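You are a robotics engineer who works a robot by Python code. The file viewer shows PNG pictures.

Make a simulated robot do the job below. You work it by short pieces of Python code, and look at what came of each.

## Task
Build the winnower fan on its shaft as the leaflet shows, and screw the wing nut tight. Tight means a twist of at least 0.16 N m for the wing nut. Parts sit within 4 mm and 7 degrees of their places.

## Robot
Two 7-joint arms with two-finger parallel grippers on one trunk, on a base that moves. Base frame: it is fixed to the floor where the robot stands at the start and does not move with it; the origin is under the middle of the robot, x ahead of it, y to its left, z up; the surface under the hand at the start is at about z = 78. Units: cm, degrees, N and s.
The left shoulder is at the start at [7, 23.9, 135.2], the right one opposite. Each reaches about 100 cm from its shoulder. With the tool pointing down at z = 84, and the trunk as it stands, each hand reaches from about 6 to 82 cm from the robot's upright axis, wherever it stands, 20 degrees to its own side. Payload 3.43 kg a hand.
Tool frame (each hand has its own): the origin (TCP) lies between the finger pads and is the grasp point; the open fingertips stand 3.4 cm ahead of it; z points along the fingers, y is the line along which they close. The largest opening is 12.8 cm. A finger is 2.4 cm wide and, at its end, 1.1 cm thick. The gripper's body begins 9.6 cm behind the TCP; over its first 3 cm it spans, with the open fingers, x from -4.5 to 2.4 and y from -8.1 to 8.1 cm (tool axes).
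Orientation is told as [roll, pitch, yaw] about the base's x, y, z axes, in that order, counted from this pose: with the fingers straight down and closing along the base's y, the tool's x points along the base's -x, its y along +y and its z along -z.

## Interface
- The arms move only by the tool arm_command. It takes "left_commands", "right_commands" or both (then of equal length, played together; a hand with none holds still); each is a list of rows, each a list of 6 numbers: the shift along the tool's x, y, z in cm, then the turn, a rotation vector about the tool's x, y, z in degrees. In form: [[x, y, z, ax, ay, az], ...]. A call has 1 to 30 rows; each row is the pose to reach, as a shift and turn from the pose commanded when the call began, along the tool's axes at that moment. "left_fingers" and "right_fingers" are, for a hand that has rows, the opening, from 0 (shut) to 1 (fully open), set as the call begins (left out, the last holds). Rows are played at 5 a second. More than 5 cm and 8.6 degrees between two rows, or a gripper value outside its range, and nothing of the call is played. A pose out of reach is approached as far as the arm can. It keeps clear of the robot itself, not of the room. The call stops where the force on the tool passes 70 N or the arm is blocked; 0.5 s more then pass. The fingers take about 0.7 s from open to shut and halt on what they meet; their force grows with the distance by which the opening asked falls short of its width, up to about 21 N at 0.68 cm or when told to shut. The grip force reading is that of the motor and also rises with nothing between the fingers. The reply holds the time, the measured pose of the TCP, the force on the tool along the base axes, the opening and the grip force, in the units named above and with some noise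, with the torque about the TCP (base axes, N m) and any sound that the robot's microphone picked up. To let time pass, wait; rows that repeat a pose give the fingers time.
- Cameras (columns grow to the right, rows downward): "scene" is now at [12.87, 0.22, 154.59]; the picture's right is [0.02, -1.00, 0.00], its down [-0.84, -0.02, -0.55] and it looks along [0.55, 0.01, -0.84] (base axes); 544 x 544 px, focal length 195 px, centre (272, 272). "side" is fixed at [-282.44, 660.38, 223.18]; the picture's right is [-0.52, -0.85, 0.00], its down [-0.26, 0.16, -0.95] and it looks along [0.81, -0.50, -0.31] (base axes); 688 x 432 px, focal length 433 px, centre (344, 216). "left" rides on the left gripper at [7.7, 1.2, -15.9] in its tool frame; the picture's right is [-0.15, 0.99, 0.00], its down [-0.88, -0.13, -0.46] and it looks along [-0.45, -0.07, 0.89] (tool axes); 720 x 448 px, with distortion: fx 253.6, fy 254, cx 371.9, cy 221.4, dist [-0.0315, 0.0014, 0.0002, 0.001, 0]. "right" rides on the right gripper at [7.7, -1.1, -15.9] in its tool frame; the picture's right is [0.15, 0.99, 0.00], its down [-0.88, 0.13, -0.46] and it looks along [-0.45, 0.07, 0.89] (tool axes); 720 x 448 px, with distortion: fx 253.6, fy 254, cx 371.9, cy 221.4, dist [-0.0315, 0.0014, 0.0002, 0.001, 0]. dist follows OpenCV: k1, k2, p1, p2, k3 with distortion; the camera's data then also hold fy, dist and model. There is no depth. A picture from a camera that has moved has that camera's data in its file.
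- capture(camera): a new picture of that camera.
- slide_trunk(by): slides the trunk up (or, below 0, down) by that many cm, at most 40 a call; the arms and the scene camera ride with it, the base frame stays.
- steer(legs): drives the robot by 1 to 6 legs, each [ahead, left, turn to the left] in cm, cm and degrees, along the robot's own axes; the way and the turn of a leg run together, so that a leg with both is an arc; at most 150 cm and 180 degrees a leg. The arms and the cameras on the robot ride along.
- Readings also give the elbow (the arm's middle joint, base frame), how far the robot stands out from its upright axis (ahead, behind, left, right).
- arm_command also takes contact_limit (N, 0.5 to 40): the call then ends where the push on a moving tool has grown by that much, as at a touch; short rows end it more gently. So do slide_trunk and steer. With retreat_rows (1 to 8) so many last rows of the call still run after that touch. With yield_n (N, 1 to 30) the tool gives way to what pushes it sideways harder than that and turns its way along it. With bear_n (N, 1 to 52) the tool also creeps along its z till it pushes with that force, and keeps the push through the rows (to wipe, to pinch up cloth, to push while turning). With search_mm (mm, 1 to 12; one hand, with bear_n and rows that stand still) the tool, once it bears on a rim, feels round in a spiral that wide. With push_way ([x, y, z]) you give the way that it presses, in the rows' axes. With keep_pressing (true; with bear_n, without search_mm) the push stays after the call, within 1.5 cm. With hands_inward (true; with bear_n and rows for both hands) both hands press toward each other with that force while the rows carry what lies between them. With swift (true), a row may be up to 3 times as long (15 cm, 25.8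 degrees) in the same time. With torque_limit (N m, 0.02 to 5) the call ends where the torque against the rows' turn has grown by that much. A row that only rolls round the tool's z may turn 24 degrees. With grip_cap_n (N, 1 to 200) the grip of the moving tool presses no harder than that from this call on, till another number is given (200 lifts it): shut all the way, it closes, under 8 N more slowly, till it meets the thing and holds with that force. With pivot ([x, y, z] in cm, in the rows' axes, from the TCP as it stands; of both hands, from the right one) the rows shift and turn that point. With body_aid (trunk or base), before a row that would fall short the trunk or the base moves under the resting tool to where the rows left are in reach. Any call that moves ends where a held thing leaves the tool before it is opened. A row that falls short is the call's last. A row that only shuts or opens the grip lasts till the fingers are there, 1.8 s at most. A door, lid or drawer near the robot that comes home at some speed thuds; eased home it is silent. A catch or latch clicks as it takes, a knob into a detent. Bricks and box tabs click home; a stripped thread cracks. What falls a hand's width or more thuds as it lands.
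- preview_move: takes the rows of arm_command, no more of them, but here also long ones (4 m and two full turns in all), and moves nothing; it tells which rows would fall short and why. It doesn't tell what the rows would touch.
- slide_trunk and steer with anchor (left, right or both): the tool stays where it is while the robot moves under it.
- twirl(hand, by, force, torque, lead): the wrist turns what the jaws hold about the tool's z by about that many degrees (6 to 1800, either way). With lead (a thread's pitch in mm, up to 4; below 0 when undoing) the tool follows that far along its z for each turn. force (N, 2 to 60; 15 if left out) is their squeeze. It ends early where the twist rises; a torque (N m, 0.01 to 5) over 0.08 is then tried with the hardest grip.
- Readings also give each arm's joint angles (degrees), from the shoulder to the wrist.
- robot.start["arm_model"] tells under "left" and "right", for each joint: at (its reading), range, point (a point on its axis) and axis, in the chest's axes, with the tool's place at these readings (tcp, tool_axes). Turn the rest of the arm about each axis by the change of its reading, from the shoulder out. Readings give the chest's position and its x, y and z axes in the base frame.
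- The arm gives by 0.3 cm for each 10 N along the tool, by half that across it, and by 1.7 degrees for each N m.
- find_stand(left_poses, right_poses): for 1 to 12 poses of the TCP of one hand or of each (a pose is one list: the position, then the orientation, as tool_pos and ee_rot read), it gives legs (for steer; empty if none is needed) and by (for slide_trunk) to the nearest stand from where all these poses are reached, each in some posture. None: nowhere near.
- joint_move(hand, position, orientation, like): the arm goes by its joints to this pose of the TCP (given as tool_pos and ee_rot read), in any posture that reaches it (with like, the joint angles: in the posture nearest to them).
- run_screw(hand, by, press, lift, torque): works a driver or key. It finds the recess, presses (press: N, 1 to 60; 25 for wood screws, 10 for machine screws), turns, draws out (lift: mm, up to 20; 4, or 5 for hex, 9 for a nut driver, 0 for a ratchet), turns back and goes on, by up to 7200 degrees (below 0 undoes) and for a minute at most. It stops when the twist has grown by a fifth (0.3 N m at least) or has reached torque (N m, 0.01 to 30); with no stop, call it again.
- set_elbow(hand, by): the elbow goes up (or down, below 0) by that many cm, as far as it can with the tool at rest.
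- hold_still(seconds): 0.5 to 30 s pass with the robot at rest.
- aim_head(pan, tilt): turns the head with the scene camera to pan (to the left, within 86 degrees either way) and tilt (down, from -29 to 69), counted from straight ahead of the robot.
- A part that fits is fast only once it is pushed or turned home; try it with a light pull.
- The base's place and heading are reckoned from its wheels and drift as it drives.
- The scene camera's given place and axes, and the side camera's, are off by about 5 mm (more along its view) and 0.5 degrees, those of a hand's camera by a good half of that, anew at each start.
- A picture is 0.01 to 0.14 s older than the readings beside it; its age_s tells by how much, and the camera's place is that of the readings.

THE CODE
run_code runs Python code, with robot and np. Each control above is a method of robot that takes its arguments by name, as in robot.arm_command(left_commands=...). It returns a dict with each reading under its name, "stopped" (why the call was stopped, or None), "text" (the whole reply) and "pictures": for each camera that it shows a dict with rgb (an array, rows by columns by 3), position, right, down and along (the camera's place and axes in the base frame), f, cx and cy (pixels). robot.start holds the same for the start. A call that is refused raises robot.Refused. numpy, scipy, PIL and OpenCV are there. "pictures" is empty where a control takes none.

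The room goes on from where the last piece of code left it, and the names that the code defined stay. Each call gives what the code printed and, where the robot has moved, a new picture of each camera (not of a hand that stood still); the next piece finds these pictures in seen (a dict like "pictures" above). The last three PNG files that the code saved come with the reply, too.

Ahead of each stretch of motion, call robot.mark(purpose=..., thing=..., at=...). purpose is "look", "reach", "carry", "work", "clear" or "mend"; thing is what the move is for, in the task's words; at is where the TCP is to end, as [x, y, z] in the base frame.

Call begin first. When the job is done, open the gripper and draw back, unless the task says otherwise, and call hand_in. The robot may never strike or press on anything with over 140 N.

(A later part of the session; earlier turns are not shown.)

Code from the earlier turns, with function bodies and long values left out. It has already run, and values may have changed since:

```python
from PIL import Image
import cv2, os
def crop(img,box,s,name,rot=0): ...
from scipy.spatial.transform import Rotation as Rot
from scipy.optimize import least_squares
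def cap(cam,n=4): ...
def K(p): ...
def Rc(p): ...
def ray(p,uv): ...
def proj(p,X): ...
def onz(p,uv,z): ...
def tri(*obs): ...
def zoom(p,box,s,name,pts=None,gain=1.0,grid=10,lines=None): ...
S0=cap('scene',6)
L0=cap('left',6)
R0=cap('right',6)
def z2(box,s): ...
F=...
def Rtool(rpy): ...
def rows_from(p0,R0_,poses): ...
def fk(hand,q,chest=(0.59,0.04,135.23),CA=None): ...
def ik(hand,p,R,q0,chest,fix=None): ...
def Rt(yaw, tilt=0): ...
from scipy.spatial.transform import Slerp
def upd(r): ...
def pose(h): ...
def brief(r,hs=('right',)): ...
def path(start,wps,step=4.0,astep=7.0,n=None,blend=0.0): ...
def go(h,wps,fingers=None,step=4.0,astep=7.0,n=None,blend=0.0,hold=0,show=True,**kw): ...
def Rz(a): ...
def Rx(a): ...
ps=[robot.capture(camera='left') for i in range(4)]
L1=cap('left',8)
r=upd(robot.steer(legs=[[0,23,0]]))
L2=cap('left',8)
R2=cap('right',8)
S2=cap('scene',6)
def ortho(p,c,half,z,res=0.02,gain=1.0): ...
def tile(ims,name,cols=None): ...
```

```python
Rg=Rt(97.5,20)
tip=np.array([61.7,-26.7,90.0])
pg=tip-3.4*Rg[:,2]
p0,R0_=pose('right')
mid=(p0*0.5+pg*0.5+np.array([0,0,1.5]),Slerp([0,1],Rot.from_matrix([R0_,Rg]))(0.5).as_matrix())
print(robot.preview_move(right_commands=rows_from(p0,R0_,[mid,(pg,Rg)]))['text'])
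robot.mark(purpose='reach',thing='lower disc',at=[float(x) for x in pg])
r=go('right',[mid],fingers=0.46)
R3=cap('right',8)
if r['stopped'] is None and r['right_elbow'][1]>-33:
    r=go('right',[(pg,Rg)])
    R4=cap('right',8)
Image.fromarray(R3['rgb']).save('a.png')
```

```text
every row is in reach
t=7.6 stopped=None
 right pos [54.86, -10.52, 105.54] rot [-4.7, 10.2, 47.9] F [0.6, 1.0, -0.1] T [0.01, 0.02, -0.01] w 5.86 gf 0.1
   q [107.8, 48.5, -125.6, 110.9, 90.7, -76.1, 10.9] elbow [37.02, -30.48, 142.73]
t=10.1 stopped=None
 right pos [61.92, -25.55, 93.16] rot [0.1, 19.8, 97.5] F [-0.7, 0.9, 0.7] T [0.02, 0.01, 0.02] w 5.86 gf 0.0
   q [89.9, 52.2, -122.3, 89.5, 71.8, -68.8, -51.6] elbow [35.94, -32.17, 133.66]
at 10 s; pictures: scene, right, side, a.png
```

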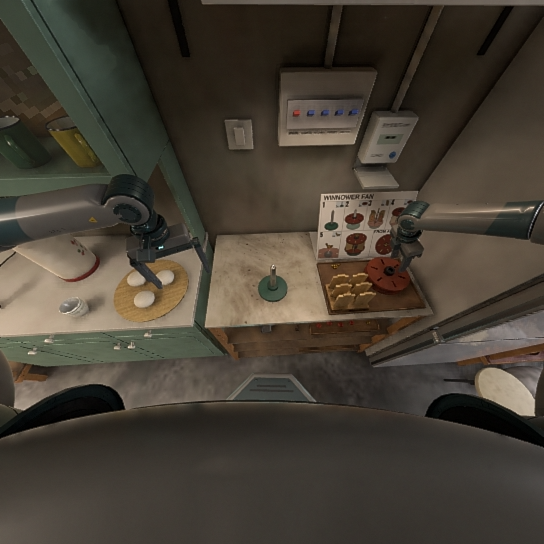

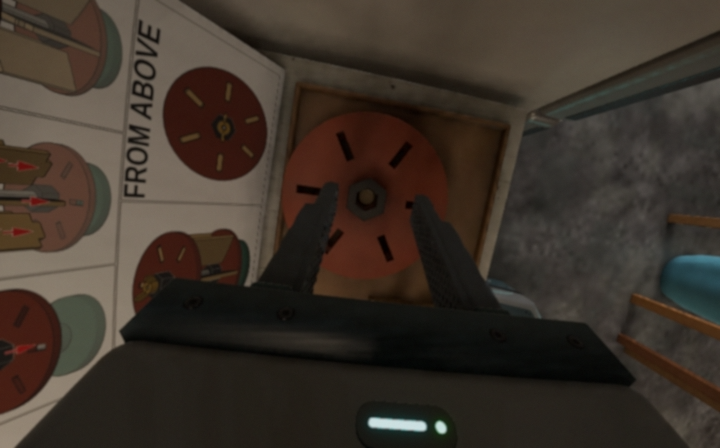

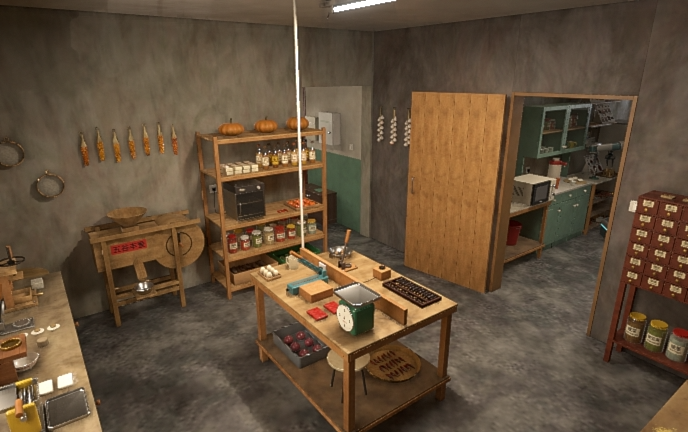

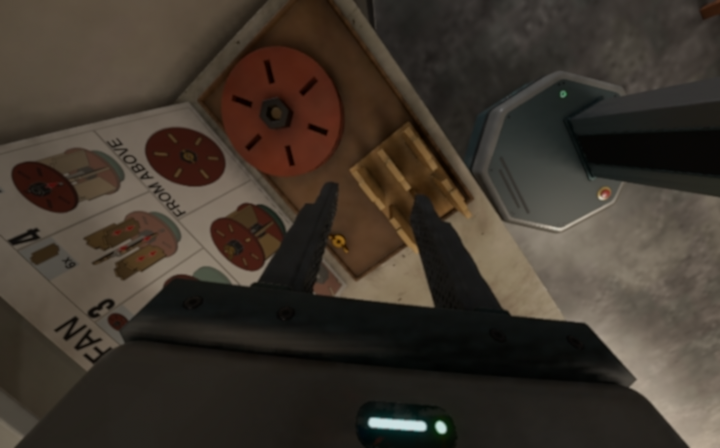

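```python
VIEWS={'L0':(L0,'L',0),'L1':(L1,'L',0),'L2':(L2,'L',1),'R0':(R0,'R',0),'R2':(R2,'R',1),'R3':(R3,'R',1),'R4':(R4,'R',1),'S0':(S0,'S',0),'S2':(S2,'S',1)}
CAL={'L':np.zeros(6),'R':np.zeros(6),'S':np.zeros(6),'drift':np.zeros(3)};VN={}
def corr(p,cam,ep=1,vn=None,cal=None):
    cal=cal or CAL;c=cal[cam]+(0 if vn is None else vn)
    R=Rc(p);pos=p['position']+R.T@c[:3];R=Rot.from_rotvec(np.radians(c[3:])).as_matrix()@R
    if ep==0:
        d=cal['drift'];Z=Rz(d[2]);o=np.array([55,0,0.]);pos=Z@(pos-o)+o+np.array([d[0],d[1],0]);R=R@Z.T
    q=dict(p);q['position']=pos;q['right'],q['down'],q['along']=R;return q
def V(k): p,c,e=VIEWS[k];return corr(p,c,e,VN.get(k))
def gray(p): return cv2.cvtColor(p['rgb'],cv2.COLOR_RGB2GRAY).astype(np.float32)
def patch(p,g,X,e1,e2,half,res):
    n=int(round(half/res));t=np.arange(-n,n+1)*res
    A,B=np.meshgrid(t,t);P3=X+A.reshape(-1,1)*e1+B.reshape(-1,1)*e2
    if ((P3-p['position'])@p['along']).min()<3: return None
    if np.dot(ray(p,(p['cx'],p['cy']))[0],(X-p['position'])/np.linalg.norm(X-p['position']))<0.5: return None
    uv=proj(p,P3).reshape(2*n+1,2*n+1,2).astype(np.float32)
    if uv[...,0].min()<0 or uv[...,1].min()<0 or uv[...,0].max()>g.shape[1]-1 or uv[...,1].max()>g.shape[0]-1: return None
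    return cv2.remap(g,uv[...,0],uv[...,1],cv2.INTER_CUBIC)
def hp(a,res,s1=0.15,s2=0.8): return cv2.GaussianBlur(a,(0,0),s1/res)-cv2.GaussianBlur(a,(0,0),s2/res)
def subpk(m):
    _,v,_,(x,y)=cv2.minMaxLoc(m)
    if not(0<x<m.shape[1]-1 and 0<y<m.shape[0]-1): return None
    f=lambda a,b,c:0.5*(a-c)/(a-2*b+c-1e-12)
    return x+f(*m[y,x-1:x+2]),y+f(*m[y-1:y+2,x]),v
def match(feats,keys,search=0.9,thr=0.8,res=0.06):
    Vs={k:V(k) for k in keys};G={k:gray(Vs[k]) for k in keys};obs=[]
    for i,(X,e1,e2,half,ref) in enumerate(feats):
        T=patch(Vs[ref],G[ref],X,e1,e2,half+0.6,res)
        if T is None: continue
        b=int(round(0.6/res));T=hp(T,res)[b:-b,b:-b];o=[]
        for k in keys:
            W=patch(Vs[k],G[k],X,e1,e2,half+search+0.3,res)
            if W is None: continue
            b=int(round(0.3/res));W=hp(W,res)[b:-b,b:-b]
            m=cv2.matchTemplate(W,T,cv2.TM_CCOEFF_NORMED);s=subpk(m)
            if s is None or s[2]<thr: continue
            c=(m.shape[0]-1)/2
            o.append((i,k,proj(Vs[k],X+(s[0]-c)*res*e1+(s[1]-c)*res*e2)[0]))
        if len(o)>=3: obs+=o
    return obs
def corners(k,O,e1,e2,w,h,nmax,half,mind=2.0,res=0.1,q=0.02):
    p=V(k);A,B=np.meshgrid(np.arange(0,w,res),np.arange(0,h,res))
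    uv=proj(p,O+A.reshape(-1,1)*e1+B.reshape(-1,1)*e2).reshape(*A.shape,2).astype(np.float32)
    im=cv2.remap(np.log(gray(p)+10),uv[...,0],uv[...,1],cv2.INTER_CUBIC,borderMode=cv2.BORDER_REPLICATE)
    c=cv2.goodFeaturesToTrack(cv2.GaussianBlur(im,(0,0),1.5),nmax,q,mind/res,blockSize=9).reshape(-1,2)
    return [(O+x*res*e1+y*res*e2,e1,e2,half,k) for x,y in c]
ex,ey,ez=np.eye(3)
BL=np.array([70.86,3.57,78.9]);l1=np.array([74.24,-38.68,78.85])-BL;l1/=np.linalg.norm(l1)
l2=np.array([87.69,-18.17,103.83])-BL;l2-=l1*(l2@l1);l2/=np.linalg.norm(l2)
feats=corners('L1',np.array([42,7,78.6]),ex,ey,40,42,60,1.0,q=0.003)
feats=[f for f in feats if np.hypot(*(f[0][:2]-[55,24]))>7.8]
nT=len(feats)
feats+=corners('R3',BL+l1*9+l2*1,l1,l2,33,28,50,1.3)
feats+=corners('L1',BL+l1*1+l2*1,l1,l2,12,20,12,1.3)
nL=len(feats)
for a in range(6):
    t=np.radians(7.3+60*a);feats.append((np.array([61.73+5.9*np.cos(t),-26.67+5.9*np.sin(t),83.05]),ex,ey,1.9,'R3'))
def BA(feats,obs,keys,planeT=None,verbose=True,sv=(0.03,0.05)):
    ids=sorted({o[0] for o in obs});ix={j:n for n,j in enumerate(ids)}
    by={k:[o for o in obs if o[1]==k] for k in keys}
    I={k:np.array([ix[o[0]] for o in by[k]],int) for k in keys};U={k:np.array([o[2] for o in by[k]]).reshape(-1,2) for k in keys}
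    x0=np.r_[CAL['L'],CAL['R'],CAL['S'],CAL['drift'],np.concatenate([VN.get(k,np.zeros(6)) for k in keys]),np.concatenate([feats[j][0] for j in ids])]
    nk=len(keys);o0=21+6*nk;tb=[ix[j] for j in ids if planeT and j in planeT]
    def un(x): return {'L':x[0:6],'R':x[6:12],'S':x[12:18],'drift':x[18:21]},x[21:o0].reshape(-1,6),x[o0:].reshape(-1,3)
    def res(x,det=False):
        cal,vn,X=un(x);r=[];d={}
        for n,k in enumerate(keys):
            if len(I[k])==0: continue
            p,c,e=VIEWS[k];e_=proj(corr(p,c,e,vn[n],cal),X[I[k]])-U[k];r.append(e_.ravel()/0.25);d[k]=e_
        if det: return d
        r+=[cal['L']/([.3]*3+[.3]*3),cal['R']/([.3]*3+[.3]*3),cal['S']/([.6]*3+[.5]*3),cal['drift']/[.5,.5,.5],(vn/([sv[0]]*3+[sv[1]]*3)).ravel()]
        if tb: r.append((X[tb,2]-X[tb,2].mean())/0.03)
        return np.concatenate(r)
    s=least_squares(res,x0,loss='soft_l1',f_scale=1.5,max_nfev=25)
    cal,vn,X=un(s.x);CAL.update({k:v.copy() for k,v in cal.items()})
    for n,k in enumerate(keys): VN[k]=vn[n].copy()
    for j in ids: feats[j]=(X[ix[j]].copy(),)+feats[j][1:]
    if verbose:
        C=np.linalg.inv(s.jac.T@s.jac);sd=np.sqrt(np.diag(C))
        for k in CAL: print(k,CAL[k])
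        print('sd L',sd[:6],'R',sd[6:12])
        print({k:(len(e),round(float(np.median(np.linalg.norm(e,axis=1))),2)) for k,e in res(s.x,True).items()})
        if tb: print('table z',X[tb,2].mean(),len(tb))
    return ids
import time;t0=time.time()
keys=list(VIEWS)
obs=match(feats,keys,1.0,0.78);print(len(feats),len(obs),time.time()-t0)
ids=BA(feats,obs,keys,set(range(nT)));print(time.time()-t0)
```

```text
119 315 4.211209297180176
L [-0.05  0.18 -0.07  0.28 -0.19  0.08]
R [-0.18 -0.04  0.11  0.07 -0.1   0.2 ]
S [-0.29 -0.6   0.58 -0.19 -0.35  0.36]
drift [0.18 0.31 0.13]
sd L [0.13 0.16 0.2  0.08 0.08 0.14] R [0.09 0.1  0.19 0.08 0.08 0.13]
{'L0': (57, 0.11), 'L1': (54, 0.09), 'L2': (18, 0.08), 'R0': (39, 0.11), 'R2': (36, 0.09), 'R3': (35, 0.1), 'R4': (24, 0.08), 'S0': (32, 0.15), 'S2': (20, 0.14)}
table z 78.57340750502112 20
12.523071527481079
at 10 s; pictures: none, as the robot has not moved
```

```python
obs=match(feats,keys,0.4,0.72);print(len(obs))
ids=BA(feats,obs,keys,set(range(nT)))
sl=np.array([f[0] for f in feats[nL:nL+6]]);print(sl,[j in ids for j in range(nL,nL+6)]);c=sl.mean(0);print('centre',c,np.linalg.norm(sl-c,axis=1),(np.degrees(np.arctan2(sl[:,1]-c[1],sl[:,0]-c[0])))%60)
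nm={id(L0):'L0',id(R0):'R0',id(S0):'S0'}
for k,o in F.items():
    X,e=tri(*[(V(nm[id(p)]),uv) for p,uv in o]);print(k,np.round(X,2),e)
zoom(V('R4'),(275,100,460,290),6,'a.png',gain=2.5)
```

```text
391
L [-0.05  0.16 -0.06  0.31 -0.18  0.06]
R [-0.13 -0.04  0.13  0.07 -0.05  0.18]
S [-0.17 -0.58  0.61 -0.19 -0.28  0.36]
drift [0.18 0.31 0.13]
sd L [0.12 0.16 0.2  0.08 0.08 0.13] R [0.09 0.1  0.19 0.08 0.08 0.13]
{'L0': (58, 0.09), 'L1': (56, 0.09), 'L2': (19, 0.1), 'R0': (43, 0.1), 'R2': (38, 0.12), 'R3': (37, 0.11), 'R4': (25, 0.11), 'S0': (63, 0.16), 'S2': (52, 0.13)}
table z 78.54037922045251 21
[[ 67.72 -25.93  83.31]
 [ 64.08 -21.27  83.3 ]
 [ 58.36 -22.02  83.32]
 [ 56.07 -27.41  83.34]
 [ 59.64 -31.98  83.41]
 [ 65.48 -31.28  83.42]] [True, True, True, True, True, True]
centre [ 61.89 -26.65  83.35] [5.87 5.8  5.82 5.87 5.79 5.86] [7.01 7.87 7.29 7.45 7.13 7.77]
tip [55.27 24.21 96.48] [array([-0.4, -0.3]), array([-0.7, -0.2]), array([-0.3, -0.2])]
spot1 [49.99 30.74 78.51] [array([-0. ,  0.1]), array([ 0., -0.])]
spot2 [51.59 33.14 78.46] [array([-0.,  0.]), array([ 0., -0.])]
spot3 [48.48 24.06 78.56] [array([-0. ,  0.3]), array([ 0.2, -0.2])]
nut [67.44 -4.84 80.13] [array([-0. ,  0.2]), array([ 0.1, -0. ]), array([0. , 0.1])]
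hub [ 62.37 -26.37  85.36] [array([ 0.5, -0.6]), array([ 0.4, -0. ]), array([ 0.3, -0.3])]
slotN [ 56.62 -27.08  83.34] [array([ 0.2, -0.1]), array([ 0.1, -0.2]), array([ 0.1, -0.1])]
slotNL [ 58.94 -21.7   83.29] [array([ 0.1, -0.3]), array([-0.2, -0. ]), array([-0. , -0.1])]
slotFL [ 64.77 -20.97  83.28] [array([0.1, 0.1]), array([ 0.2, -0.2]), array([ 0.1, -0.1])]
slotF [ 68.28 -25.59  83.35] [array([0. , 0.2]), array([ 0.2, -0.1]), array([ 0.1, -0. ])]
slotFR [ 66.05 -31.06  83.43] [array([ 0. , -0.3]), array([-0.1,  0.2]), array([-0., -0.])]
bNL [47.41 -3.53 90.34] [array([-0.,  0.]), array([-0.,  0.]), array([-0.,  0.])]
bNR [ 48.3  -11.46  90.26] [array([-0. ,  0.5]), array([ 0.1, -0.2]), array([-0. ,  0.1])]
bML [51.61 -3.23 90.28] [array([-0.3,  0.1]), array([-0.3, -0.2]), array([-0.2, -0. ])]
bMR [ 52.42 -11.1   90.27] [array([0.3, 0.1]), array([ 0.3, -0.2]), array([ 0.1, -0. ])]
bFL [55.75 -2.8  90.36] [array([ 0.1, -0.3]), array([ 0.1, -0.1])]
bFR [ 56.58 -10.64  90.45] [array([ 0.4, -0.4]), array([ 0.2, -0.1]), array([ 0.2, -0.2])]
rackNL [45.3  -0.05 80.58] [array([-0.5,  0.2]), array([-0.1,  0.6]), array([-0.1,  0.3])]
rackFR [ 58.76 -14.2   80.48] [array([0. , 0.2]), array([ 0.1, -0.2])]
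at 10 s; pictures: a.png
```

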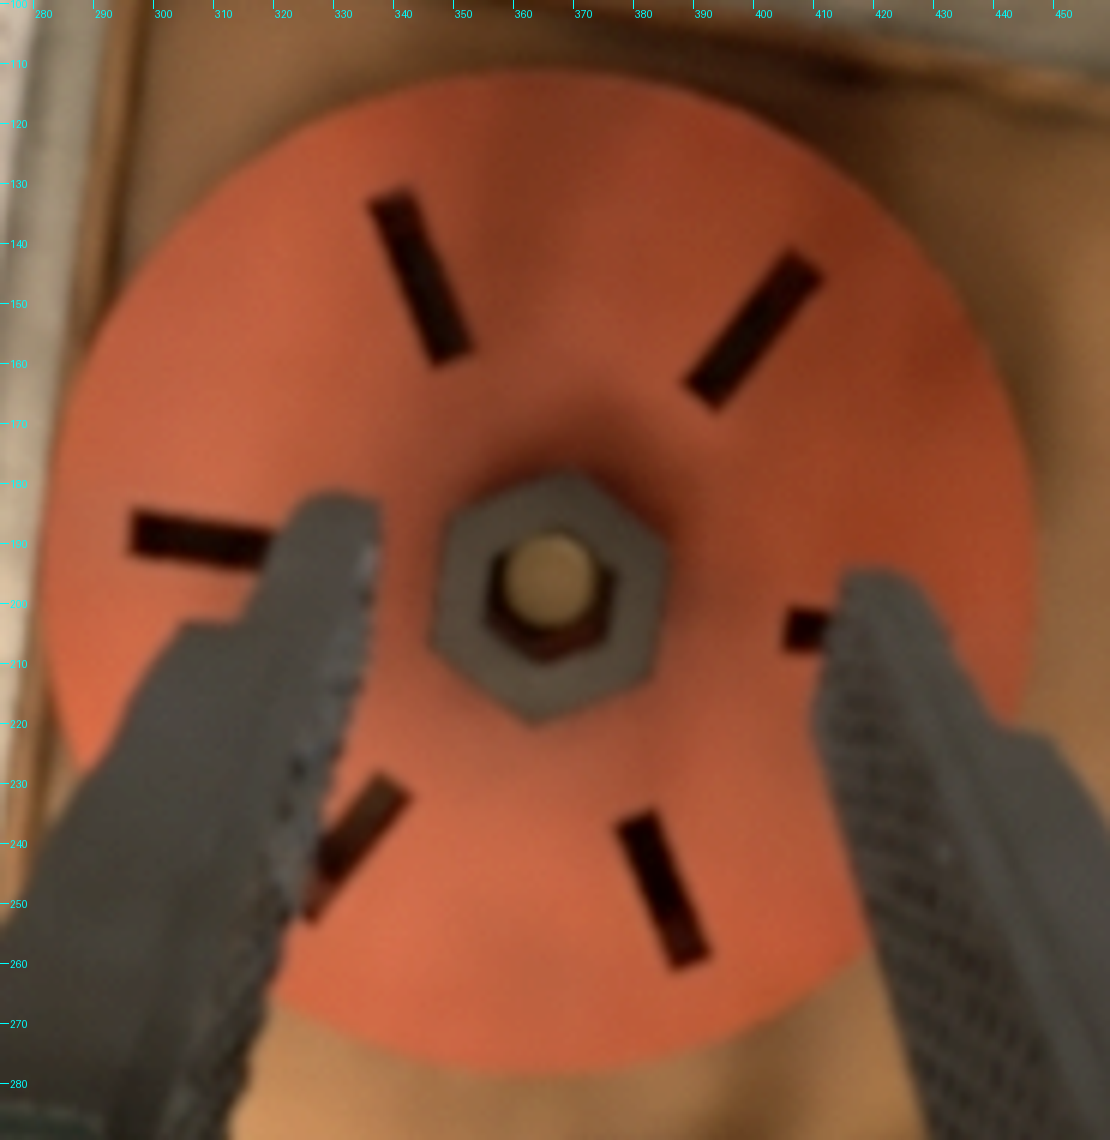

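```python
from scipy.ndimage import map_coordinates,gaussian_filter
def lin(p): return p['rgb'].astype(np.float32)
def seg(a,b,n,m=0.18):
    a=np.array(a,float);b=np.array(b,float);t=np.linspace(m,1-m,n)[:,None]
    return a+(b-a)*t,np.tile((b-a)/np.linalg.norm(b-a),(n,1))
def circ(c,r,n,a0=0,a1=360):
    t=np.radians(np.linspace(a0,a1,n,endpoint=False))
    return np.array(c)+r*np.c_[np.cos(t),np.sin(t),0*t],np.c_[-np.sin(t),np.cos(t),0*t]
def poly(vs,ns,m=0.2):
    o=[seg(vs[i],vs[(i+1)%len(vs)],ns[i%len(ns)],m) for i in range(len(vs))];return cat(o)
def cat(o): return np.vstack([a for a,b in o]),np.vstack([b for a,b in o])
def hexv(c,af,ang): 
    t=np.radians(ang+30+60*np.arange(6));return np.array(c)+af/np.sqrt(3)*np.c_[np.cos(t),np.sin(t),0*t]
def rectv(c,ang,l,w):
    Z=Rz(ang);return np.array(c)+np.array([[-l/2,-w/2,0],[l/2,-w/2,0],[l/2,w/2,0],[-l/2,w/2,0]])@Z.T
def edgefit(model,x0,views,free,rng=(3,2,1.5),ming=4,mask=None,draw=None,prior=None,quiet=False):
    """model(x,view)->(points,tangents); x is a dict"""
    x=dict(x0);imgs=[gaussian_filter(lin(p),(0.5,0.5,0)) for p in views]
    for rg in rng:
        data=[]
        for p,im in zip(views,imgs):
            X,T=model(x,p);uv=proj(p,X);d=proj(p,X+0.05*T)-uv;d/=np.linalg.norm(d,axis=1)[:,None];n=np.c_[-d[:,1],d[:,0]]
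            s=np.arange(-rg-0.5,rg+0.51,0.25);S=uv[:,None]+s[None,:,None]*n[:,None]
            pr=np.stack([map_coordinates(im[...,c],[S[...,1],S[...,0]],order=3,mode='nearest') for c in range(3)],-1)
            g=np.linalg.norm(pr[:,4:]-pr[:,:-4],axis=2);ss=s[2:-2];j=g.argmax(1);ok=(j>0)&(j<len(ss)-1)&(g.max(1)>ming)
            ok&=(uv[:,0]>3)&(uv[:,1]>3)&(uv[:,0]<im.shape[1]-4)&(uv[:,1]<im.shape[0]-4)
            if mask: ok&=mask(p,X,uv)
            j=np.clip(j,1,len(ss)-2);a=np.arange(len(j));A,B,C=g[a,j-1],g[a,j],g[a,j+1]
            off=ss[j]+0.25*np.clip(0.5*(A-C)/(A-2*B+C-1e-9),-1,1)
            data.append((uv+off[:,None]*n,n,ok))
        def res(v):
            y=dict(x);y.update(zip(free,v))
            r=np.concatenate([(((proj(p,model(y,p)[0])-e)*n).sum(1))[ok] for p,(e,n,ok) in zip(views,data)])
            if prior: r=np.r_[r,[0.3*(y[k]-m)/s for k,(m,s) in prior.items()]]
            return r
        s=least_squares(res,[x[k] for k in free],loss='cauchy',f_scale=0.3);x.update(zip(free,s.x))
    if not quiet: print({k:round(float(x[k]),3) for k in free},'n',len(s.fun),'med',round(float(np.median(abs(s.fun))),2))
    if draw:
        ims=[]
        for p in views:
            uv=proj(p,model(x,p)[0]);c=(uv.min(0)+uv.max(0))/2;h=int((uv.max(0)-uv.min(0)).max()/2+8);c=c.astype(int)
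            sz=1000 if len(views)==1 else 640
            zoom(p,(c[0]-h,c[1]-h,c[0]+h,c[1]+h),sz/(2*h),'/tmp/t.bmp',uv,gain=min(3,110/max(20,np.median(p['rgb'][max(0,c[1]-h):c[1]+h,max(0,c[0]-h):c[0]+h]))),grid=0)
            ims.append(np.array(Image.open('/tmp/t.bmp').resize((sz,sz))))
        tile(ims,draw,min(len(ims),2))
    return x
def Rtl(x): return Rot.from_rotvec(np.radians([x.get('rx',0),x.get('ry',0),0])).as_matrix()
def discm(x,p):
    o=[circ((0,0,0),x['R'],60)]
    for k in range(6):
        a=x['a']+60*k;o.append(poly(rectv(Rz(a)@[x['r'],0,0],a,x['l'],x['w']),[6,2],0.25))
    o.append(poly(hexv((0,0,x['h']),x['af'],x['a']),[3],0.3));o.append(poly(hexv((0,0,x['h']),x['bore'],x['a']),[2],0.35))
    X,T=cat(o);R=Rtl(x);return X@R.T+[x['x'],x['y'],x['z']],T@R.T
D0=dict(x=62.37,y=-26.34,z=83.33,a=7.4,R=8.9,r=5.87,l=2.9,w=0.75,h=2.0,af=3.7,bore=2.05)
D=edgefit(discm,D0,[V('R4'),V('R3'),V('R0'),V('L0')],list(D0),draw='a.png')
def standm(x,p):
    return cat([circ((x['x'],x['y'],x['z1']),x['R1'],48),circ((x['x'],x['y'],x['z2']),x['R2'],24)])
S_=edgefit(standm,dict(x=55.25,y=24.25,z1=79.5,R1=6.0,z2=81.0,R2=2.3),[V('L0'),V('L1'),V('L2'),V('R0')],['x','y','z1','R1','z2','R2'],draw='b.png',ming=2)
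```

```text
{'x': 62.473, 'y': -26.357, 'z': 83.341, 'a': 7.169, 'R': 8.937, 'r': 5.874, 'l': 3.014, 'w': 0.797, 'h': 2.205, 'af': 3.803, 'bore': 1.991} n 689 med 0.14
{'x': 55.287, 'y': 24.258, 'z1': 79.963, 'R1': 6.44, 'z2': 80.736, 'R2': 2.377} n 238 med 0.16
at 10 s; pictures: a.png, b.png
```

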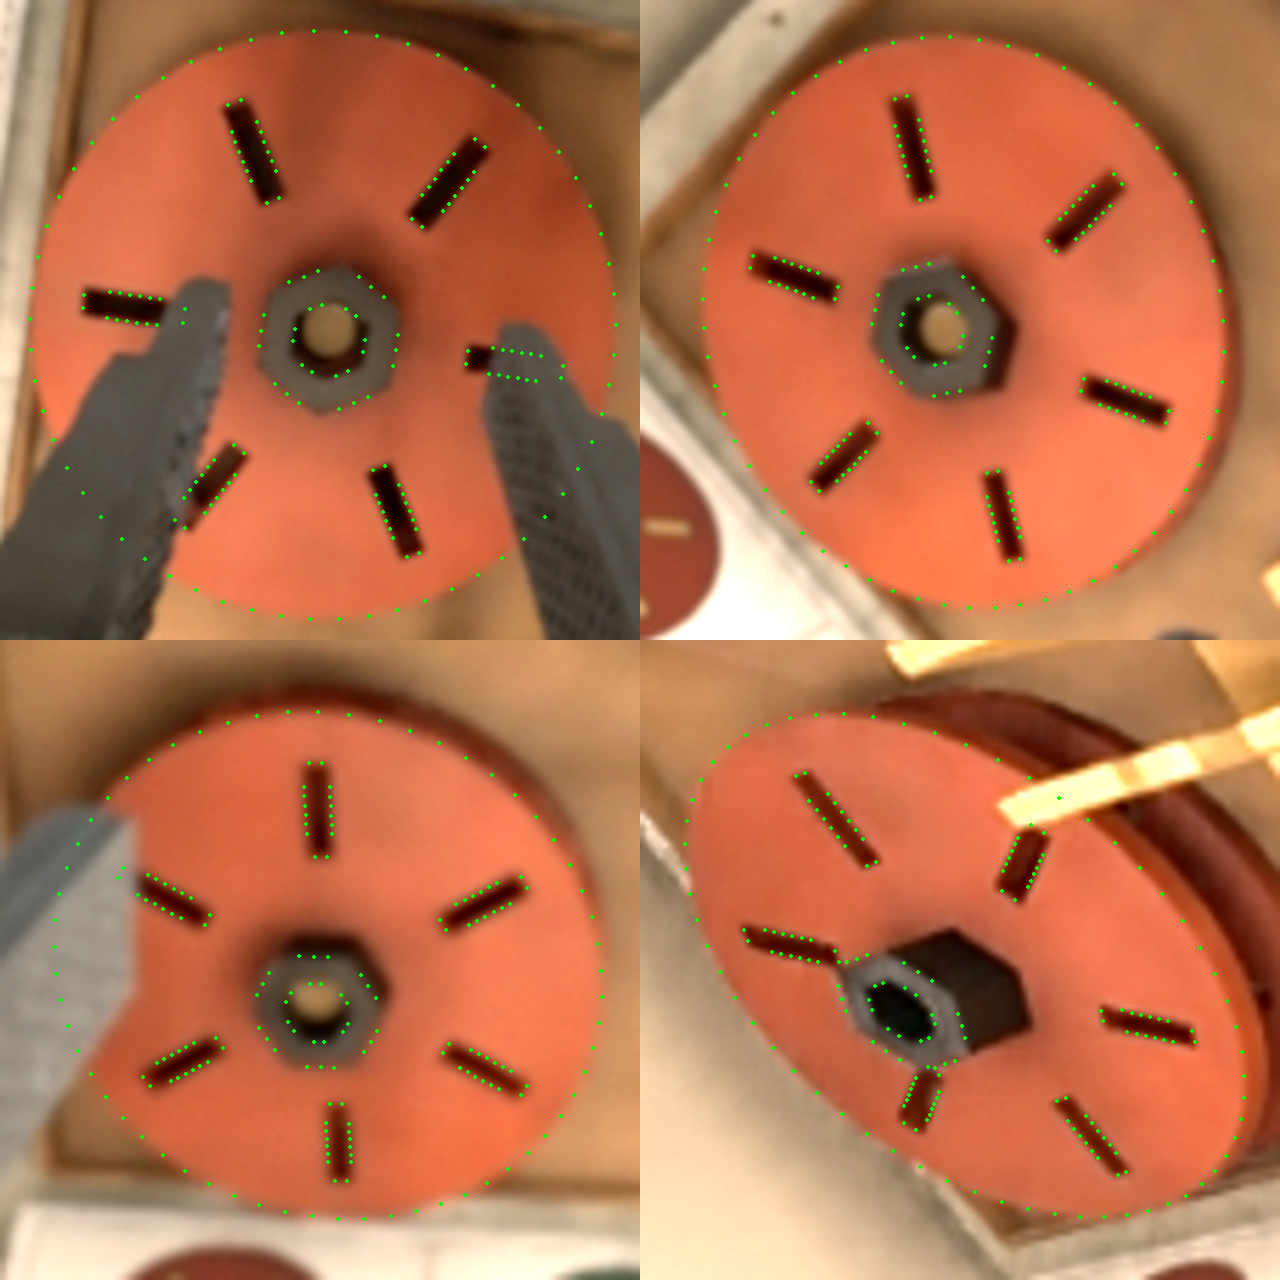

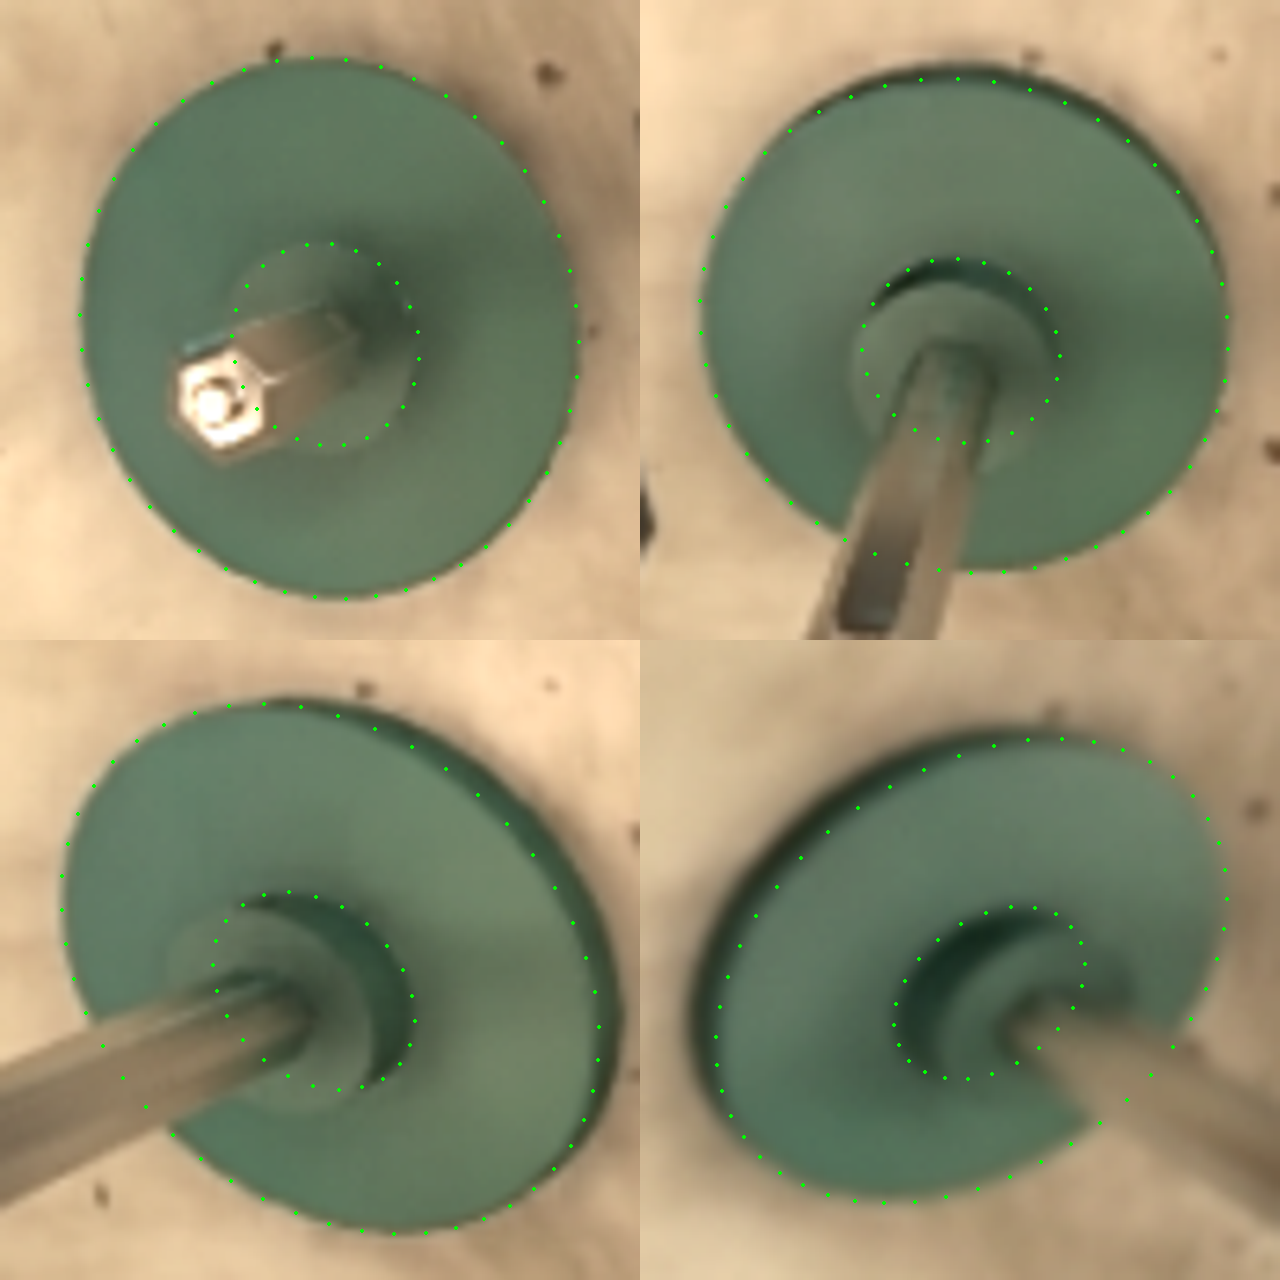

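```python
S_=edgefit(standm,dict(x=55.28,y=24.25,z1=79.96,R1=6.44,z2=82.2,R2=2.35),[V('L0'),V('L1'),V('L2'),V('R0')],['x','y','z1','R1','z2','R2'],ming=2,rng=(1.5,1.25,1.25))
def shaftm(x,p):
    c=np.array([x['x'],x['y'],0]);vs=hexv(c,x['af'],x['a']);cam=p['position']
    v0=hexv(c*0+[55.28,24.25,0],1.8,x['a0']);d=v0[:,:2]-cam[:2];m=d.mean(0);ang=np.arctan2(m[0]*d[:,1]-m[1]*d[:,0],d@m)
    i0,i1=ang.argmin(),ang.argmax();o=[]
    for i in (i0,i1): o.append(seg(vs[i]+[0,0,84],vs[i]+[0,0,x['zc']],14,0.05))
    dist=np.linalg.norm(d,axis=1);lim=(dist[i0]+dist[i1])/2
    for i in range(6):
        if i not in(i0,i1) and dist[i]<lim: o.append(seg(vs[i]+[0,0,88],vs[i]+[0,0,x['zc']],10,0.05))
    return cat(o)
for a0 in (4,10):
    SH=edgefit(shaftm,dict(x=55.28,y=24.25,af=1.8,a=a0,a0=a0,zc=93.8),[V('L0'),V('L1'),V('L2'),V('R0')],['x','y','af','a'],ming=2,rng=(1.5,1.25,1.25),draw='a.png')
ims=[]
for k in ('L0','L1','L2'):
    p=V(k);c=proj(p,[55.28,24.25,95])[0].astype(int)
    Ls=[proj(p,np.vstack([h,h[:1]])) for h in (hexv((SH['x'],SH['y'],94.0),SH['af'],SH['a']),hexv((SH['x'],SH['y'],94.8),SH['af']-.4,SH['a']))]+[proj(p,circ((SH['x'],SH['y'],96.6),0.4,13,0,390)[0])]
    zoom(p,(c[0]-16,c[1]-16,c[0]+16,c[1]+16),14,'/tmp/t.bmp',lines=Ls,grid=0);ims.append(np.array(Image.open('/tmp/t.bmp')))
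tile(ims,'b.png')
p=V('R4');pt,Rt_=pose('right');w=5.86/2
Ls=[proj(p,pt+np.array([[1.2,s*w,-3],[1.2,s*w,3.4],[-1.2,s*w,3.4],[-1.2,s*w,-3]])@Rt_.T) for s in(1,-1)]
zoom(p,(275,160,475,320),5.5,'c.png',gain=2.5,lines=Ls)
```

```text
{'x': 55.297, 'y': 24.247, 'z1': 79.971, 'R1': 6.43, 'z2': 82.46, 'R2': 2.374} n 245 med 0.14
{'x': 55.287, 'y': 24.266, 'af': 1.972, 'a': 12.226} n 166 med 0.18
{'x': 55.293, 'y': 24.264, 'af': 1.966, 'a': 11.939} n 158 med 0.17
at 10 s; pictures: a.png, b.png, c.png
```

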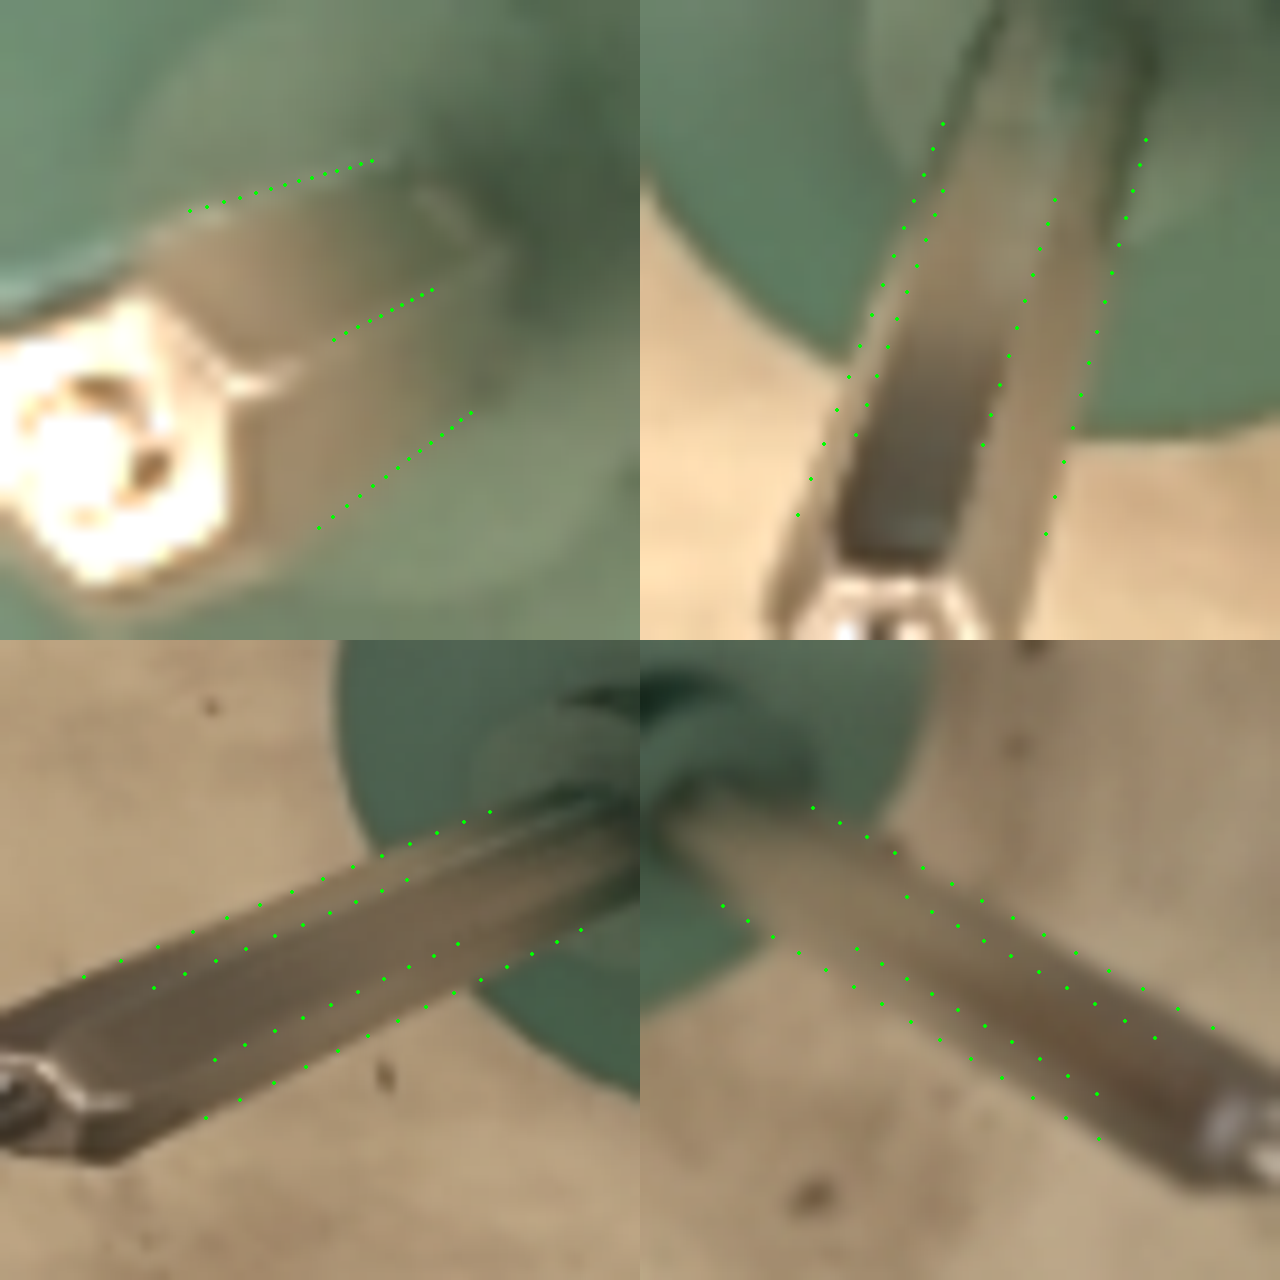

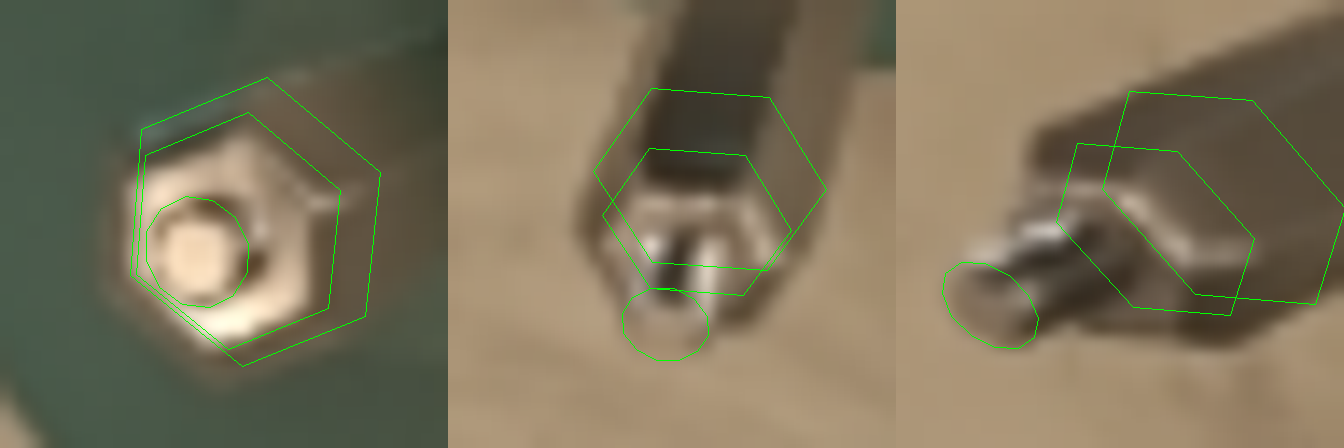

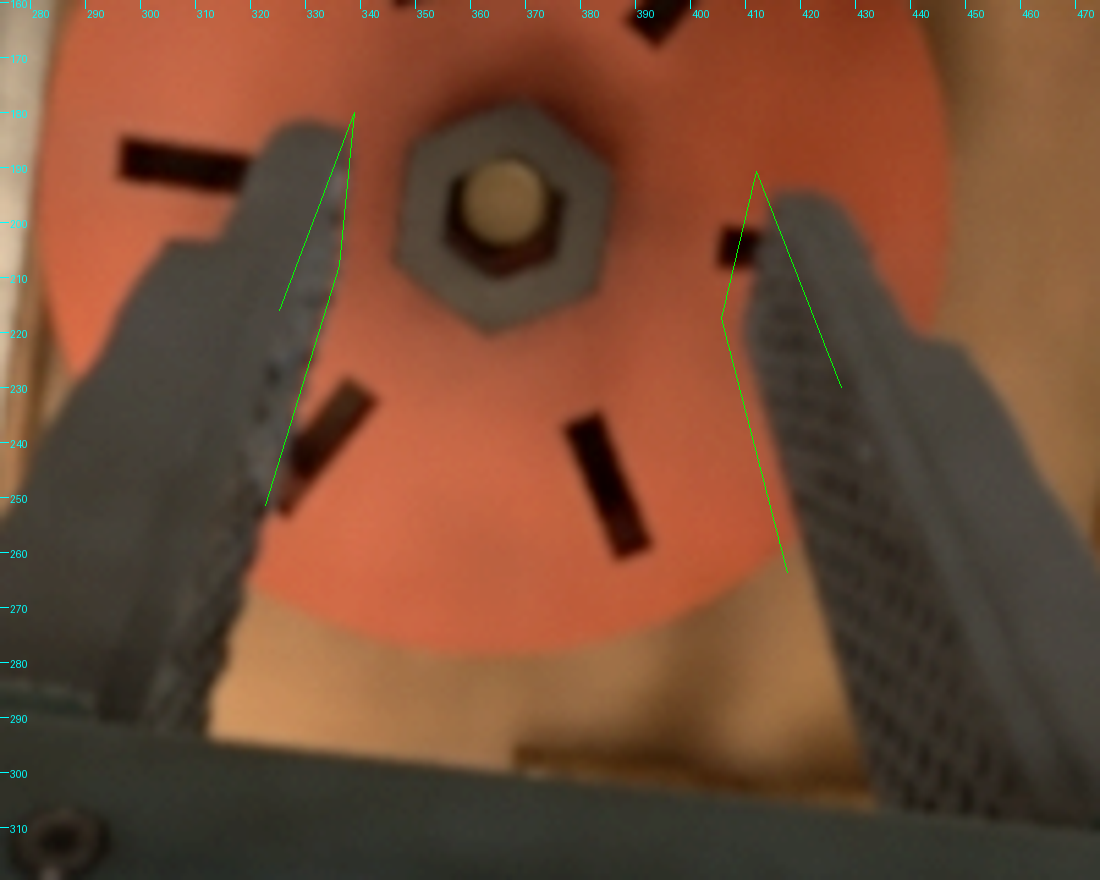

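```python
def tcp_for(tip,R): return np.array(tip)-3.4*R[:,2]
yaw=97.2;Rg=Rt(yaw,20);lean=Rz(yaw)@ex
tip=np.array([D['x']+0.05,D['y'],84.05])-0.3*lean
pg=tcp_for(tip,Rg)
robot.mark(purpose='reach',thing='lower disc',at=[float(x) for x in pg])
r=go('right',[(pg+[0,0,3],Rg),(pg,Rg)],step=2.0,blend=1.0,contact_limit=6)
print(pg)
R5=cap('right',6);VIEWS['R5']=(R5,'R',1)
zoom(V('R5'),(250,80,490,310),4.5,'a.png',gain=2.5)
D5=edgefit(discm,D,[V('R5')],['x','y','z','a'])
```

```text
t=12.9 stopped=None
 right pos [62.27, -25.6, 87.24] rot [0.1, 19.8, 97.6] F [0.9, 0.1, -1.0] T [0.02, -0.02, 0.0] w 5.86 gf 0.0
   q [83.0, 49.0, -121.7, 83.3, 69.9, -63.8, -51.1] elbow [37.45, -30.83, 129.85]
[ 62.42 -25.5   87.24]
{'x': 62.261, 'y': -26.267, 'z': 83.197, 'a': 7.343} n 147 med 0.26
at 13 s; pictures: scene, right, side, a.png
```

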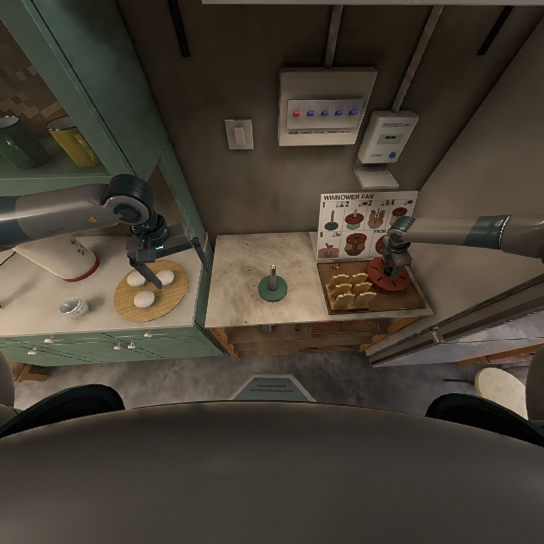

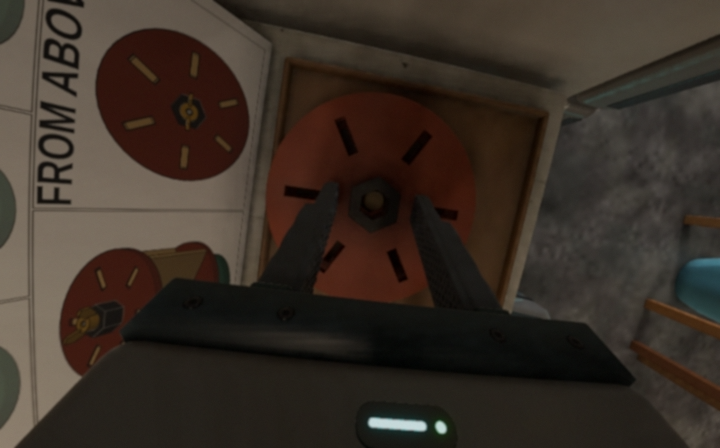

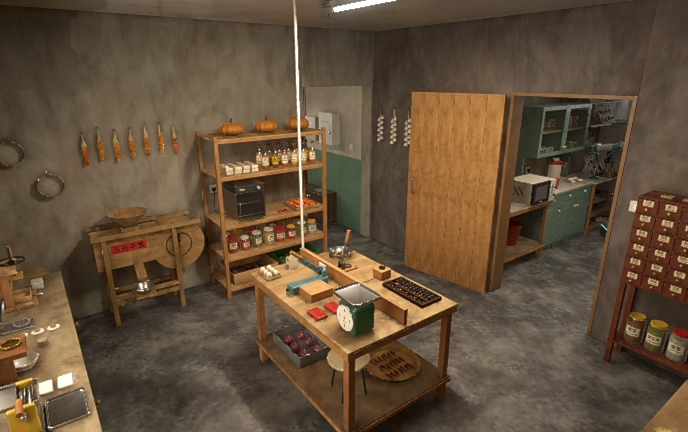

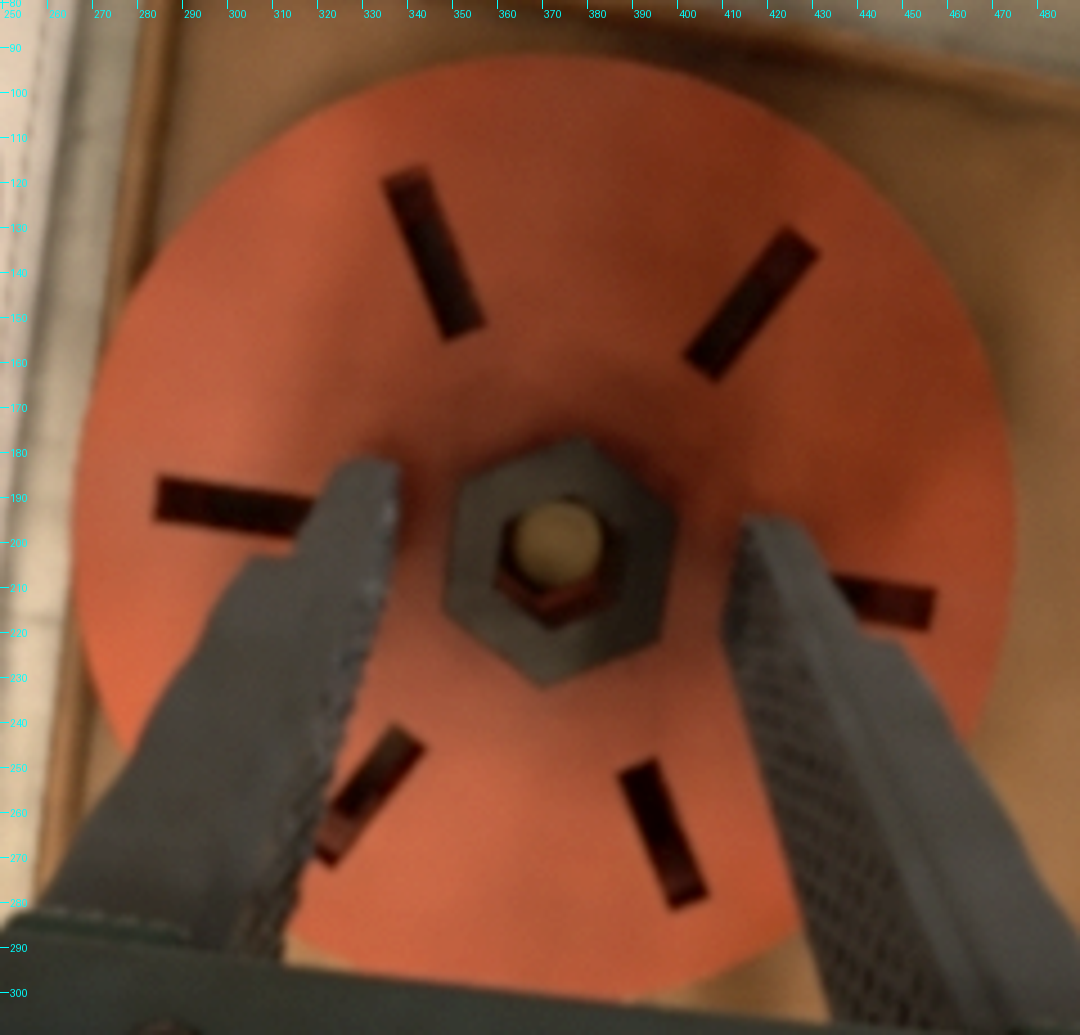

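```python
def grip(h,f,n=1,**kw):
    r=upd(robot.arm_command(**{h+'_commands':[[0.]*6]*n,h+'_fingers':float(f)},**kw));brief(r,(h,));return r
r=grip('right',0.0)
R6=cap('right',4);VIEWS['R6']=(R6,'R',1)
D6=edgefit(discm,D,[V('R6')],['x','y','z','a','rx','ry'])
pv=robot.preview_move(right_commands=[[0.]*6]);print(pv.keys())
p0,R0_=pose('right')
if 3.3<r['right_grip_width']<4.0:
    robot.mark(purpose='carry',thing='lower disc',at=[55.3,25.2,88])
    r=go('right',[(p0+[0,0,5],R0_)],step=1.5,contact_limit=15)
    R7=cap('right',6);VIEWS['R7']=(R7,'R',1)
```

```text
t=13.9 stopped=None
 right pos [62.28, -25.61, 87.24] rot [0.2, 19.9, 97.6] F [1.1, -2.1, 0.5] T [-0.07, 0.04, 0.02] w 3.77 gf 21.2
   q [83.0, 48.9, -121.7, 83.2, 69.9, -64.0, -51.1] elbow [37.17, -30.68, 129.82]
Traceback (most recent call last):
  File "code20", line 6, in <module>
    D6=edgefit(discm,D,[V('R6')],['x','y','z','a','rx','ry'])
  File "code17", line 37, in edgefit
    s=least_squares(res,[x[k] for k in free],loss='cauchy',f_scale=0.3);x.update(zip(free,s.x))
                         ~^^^
KeyError: 'rx'
at 14 s; pictures: scene, right, side
```

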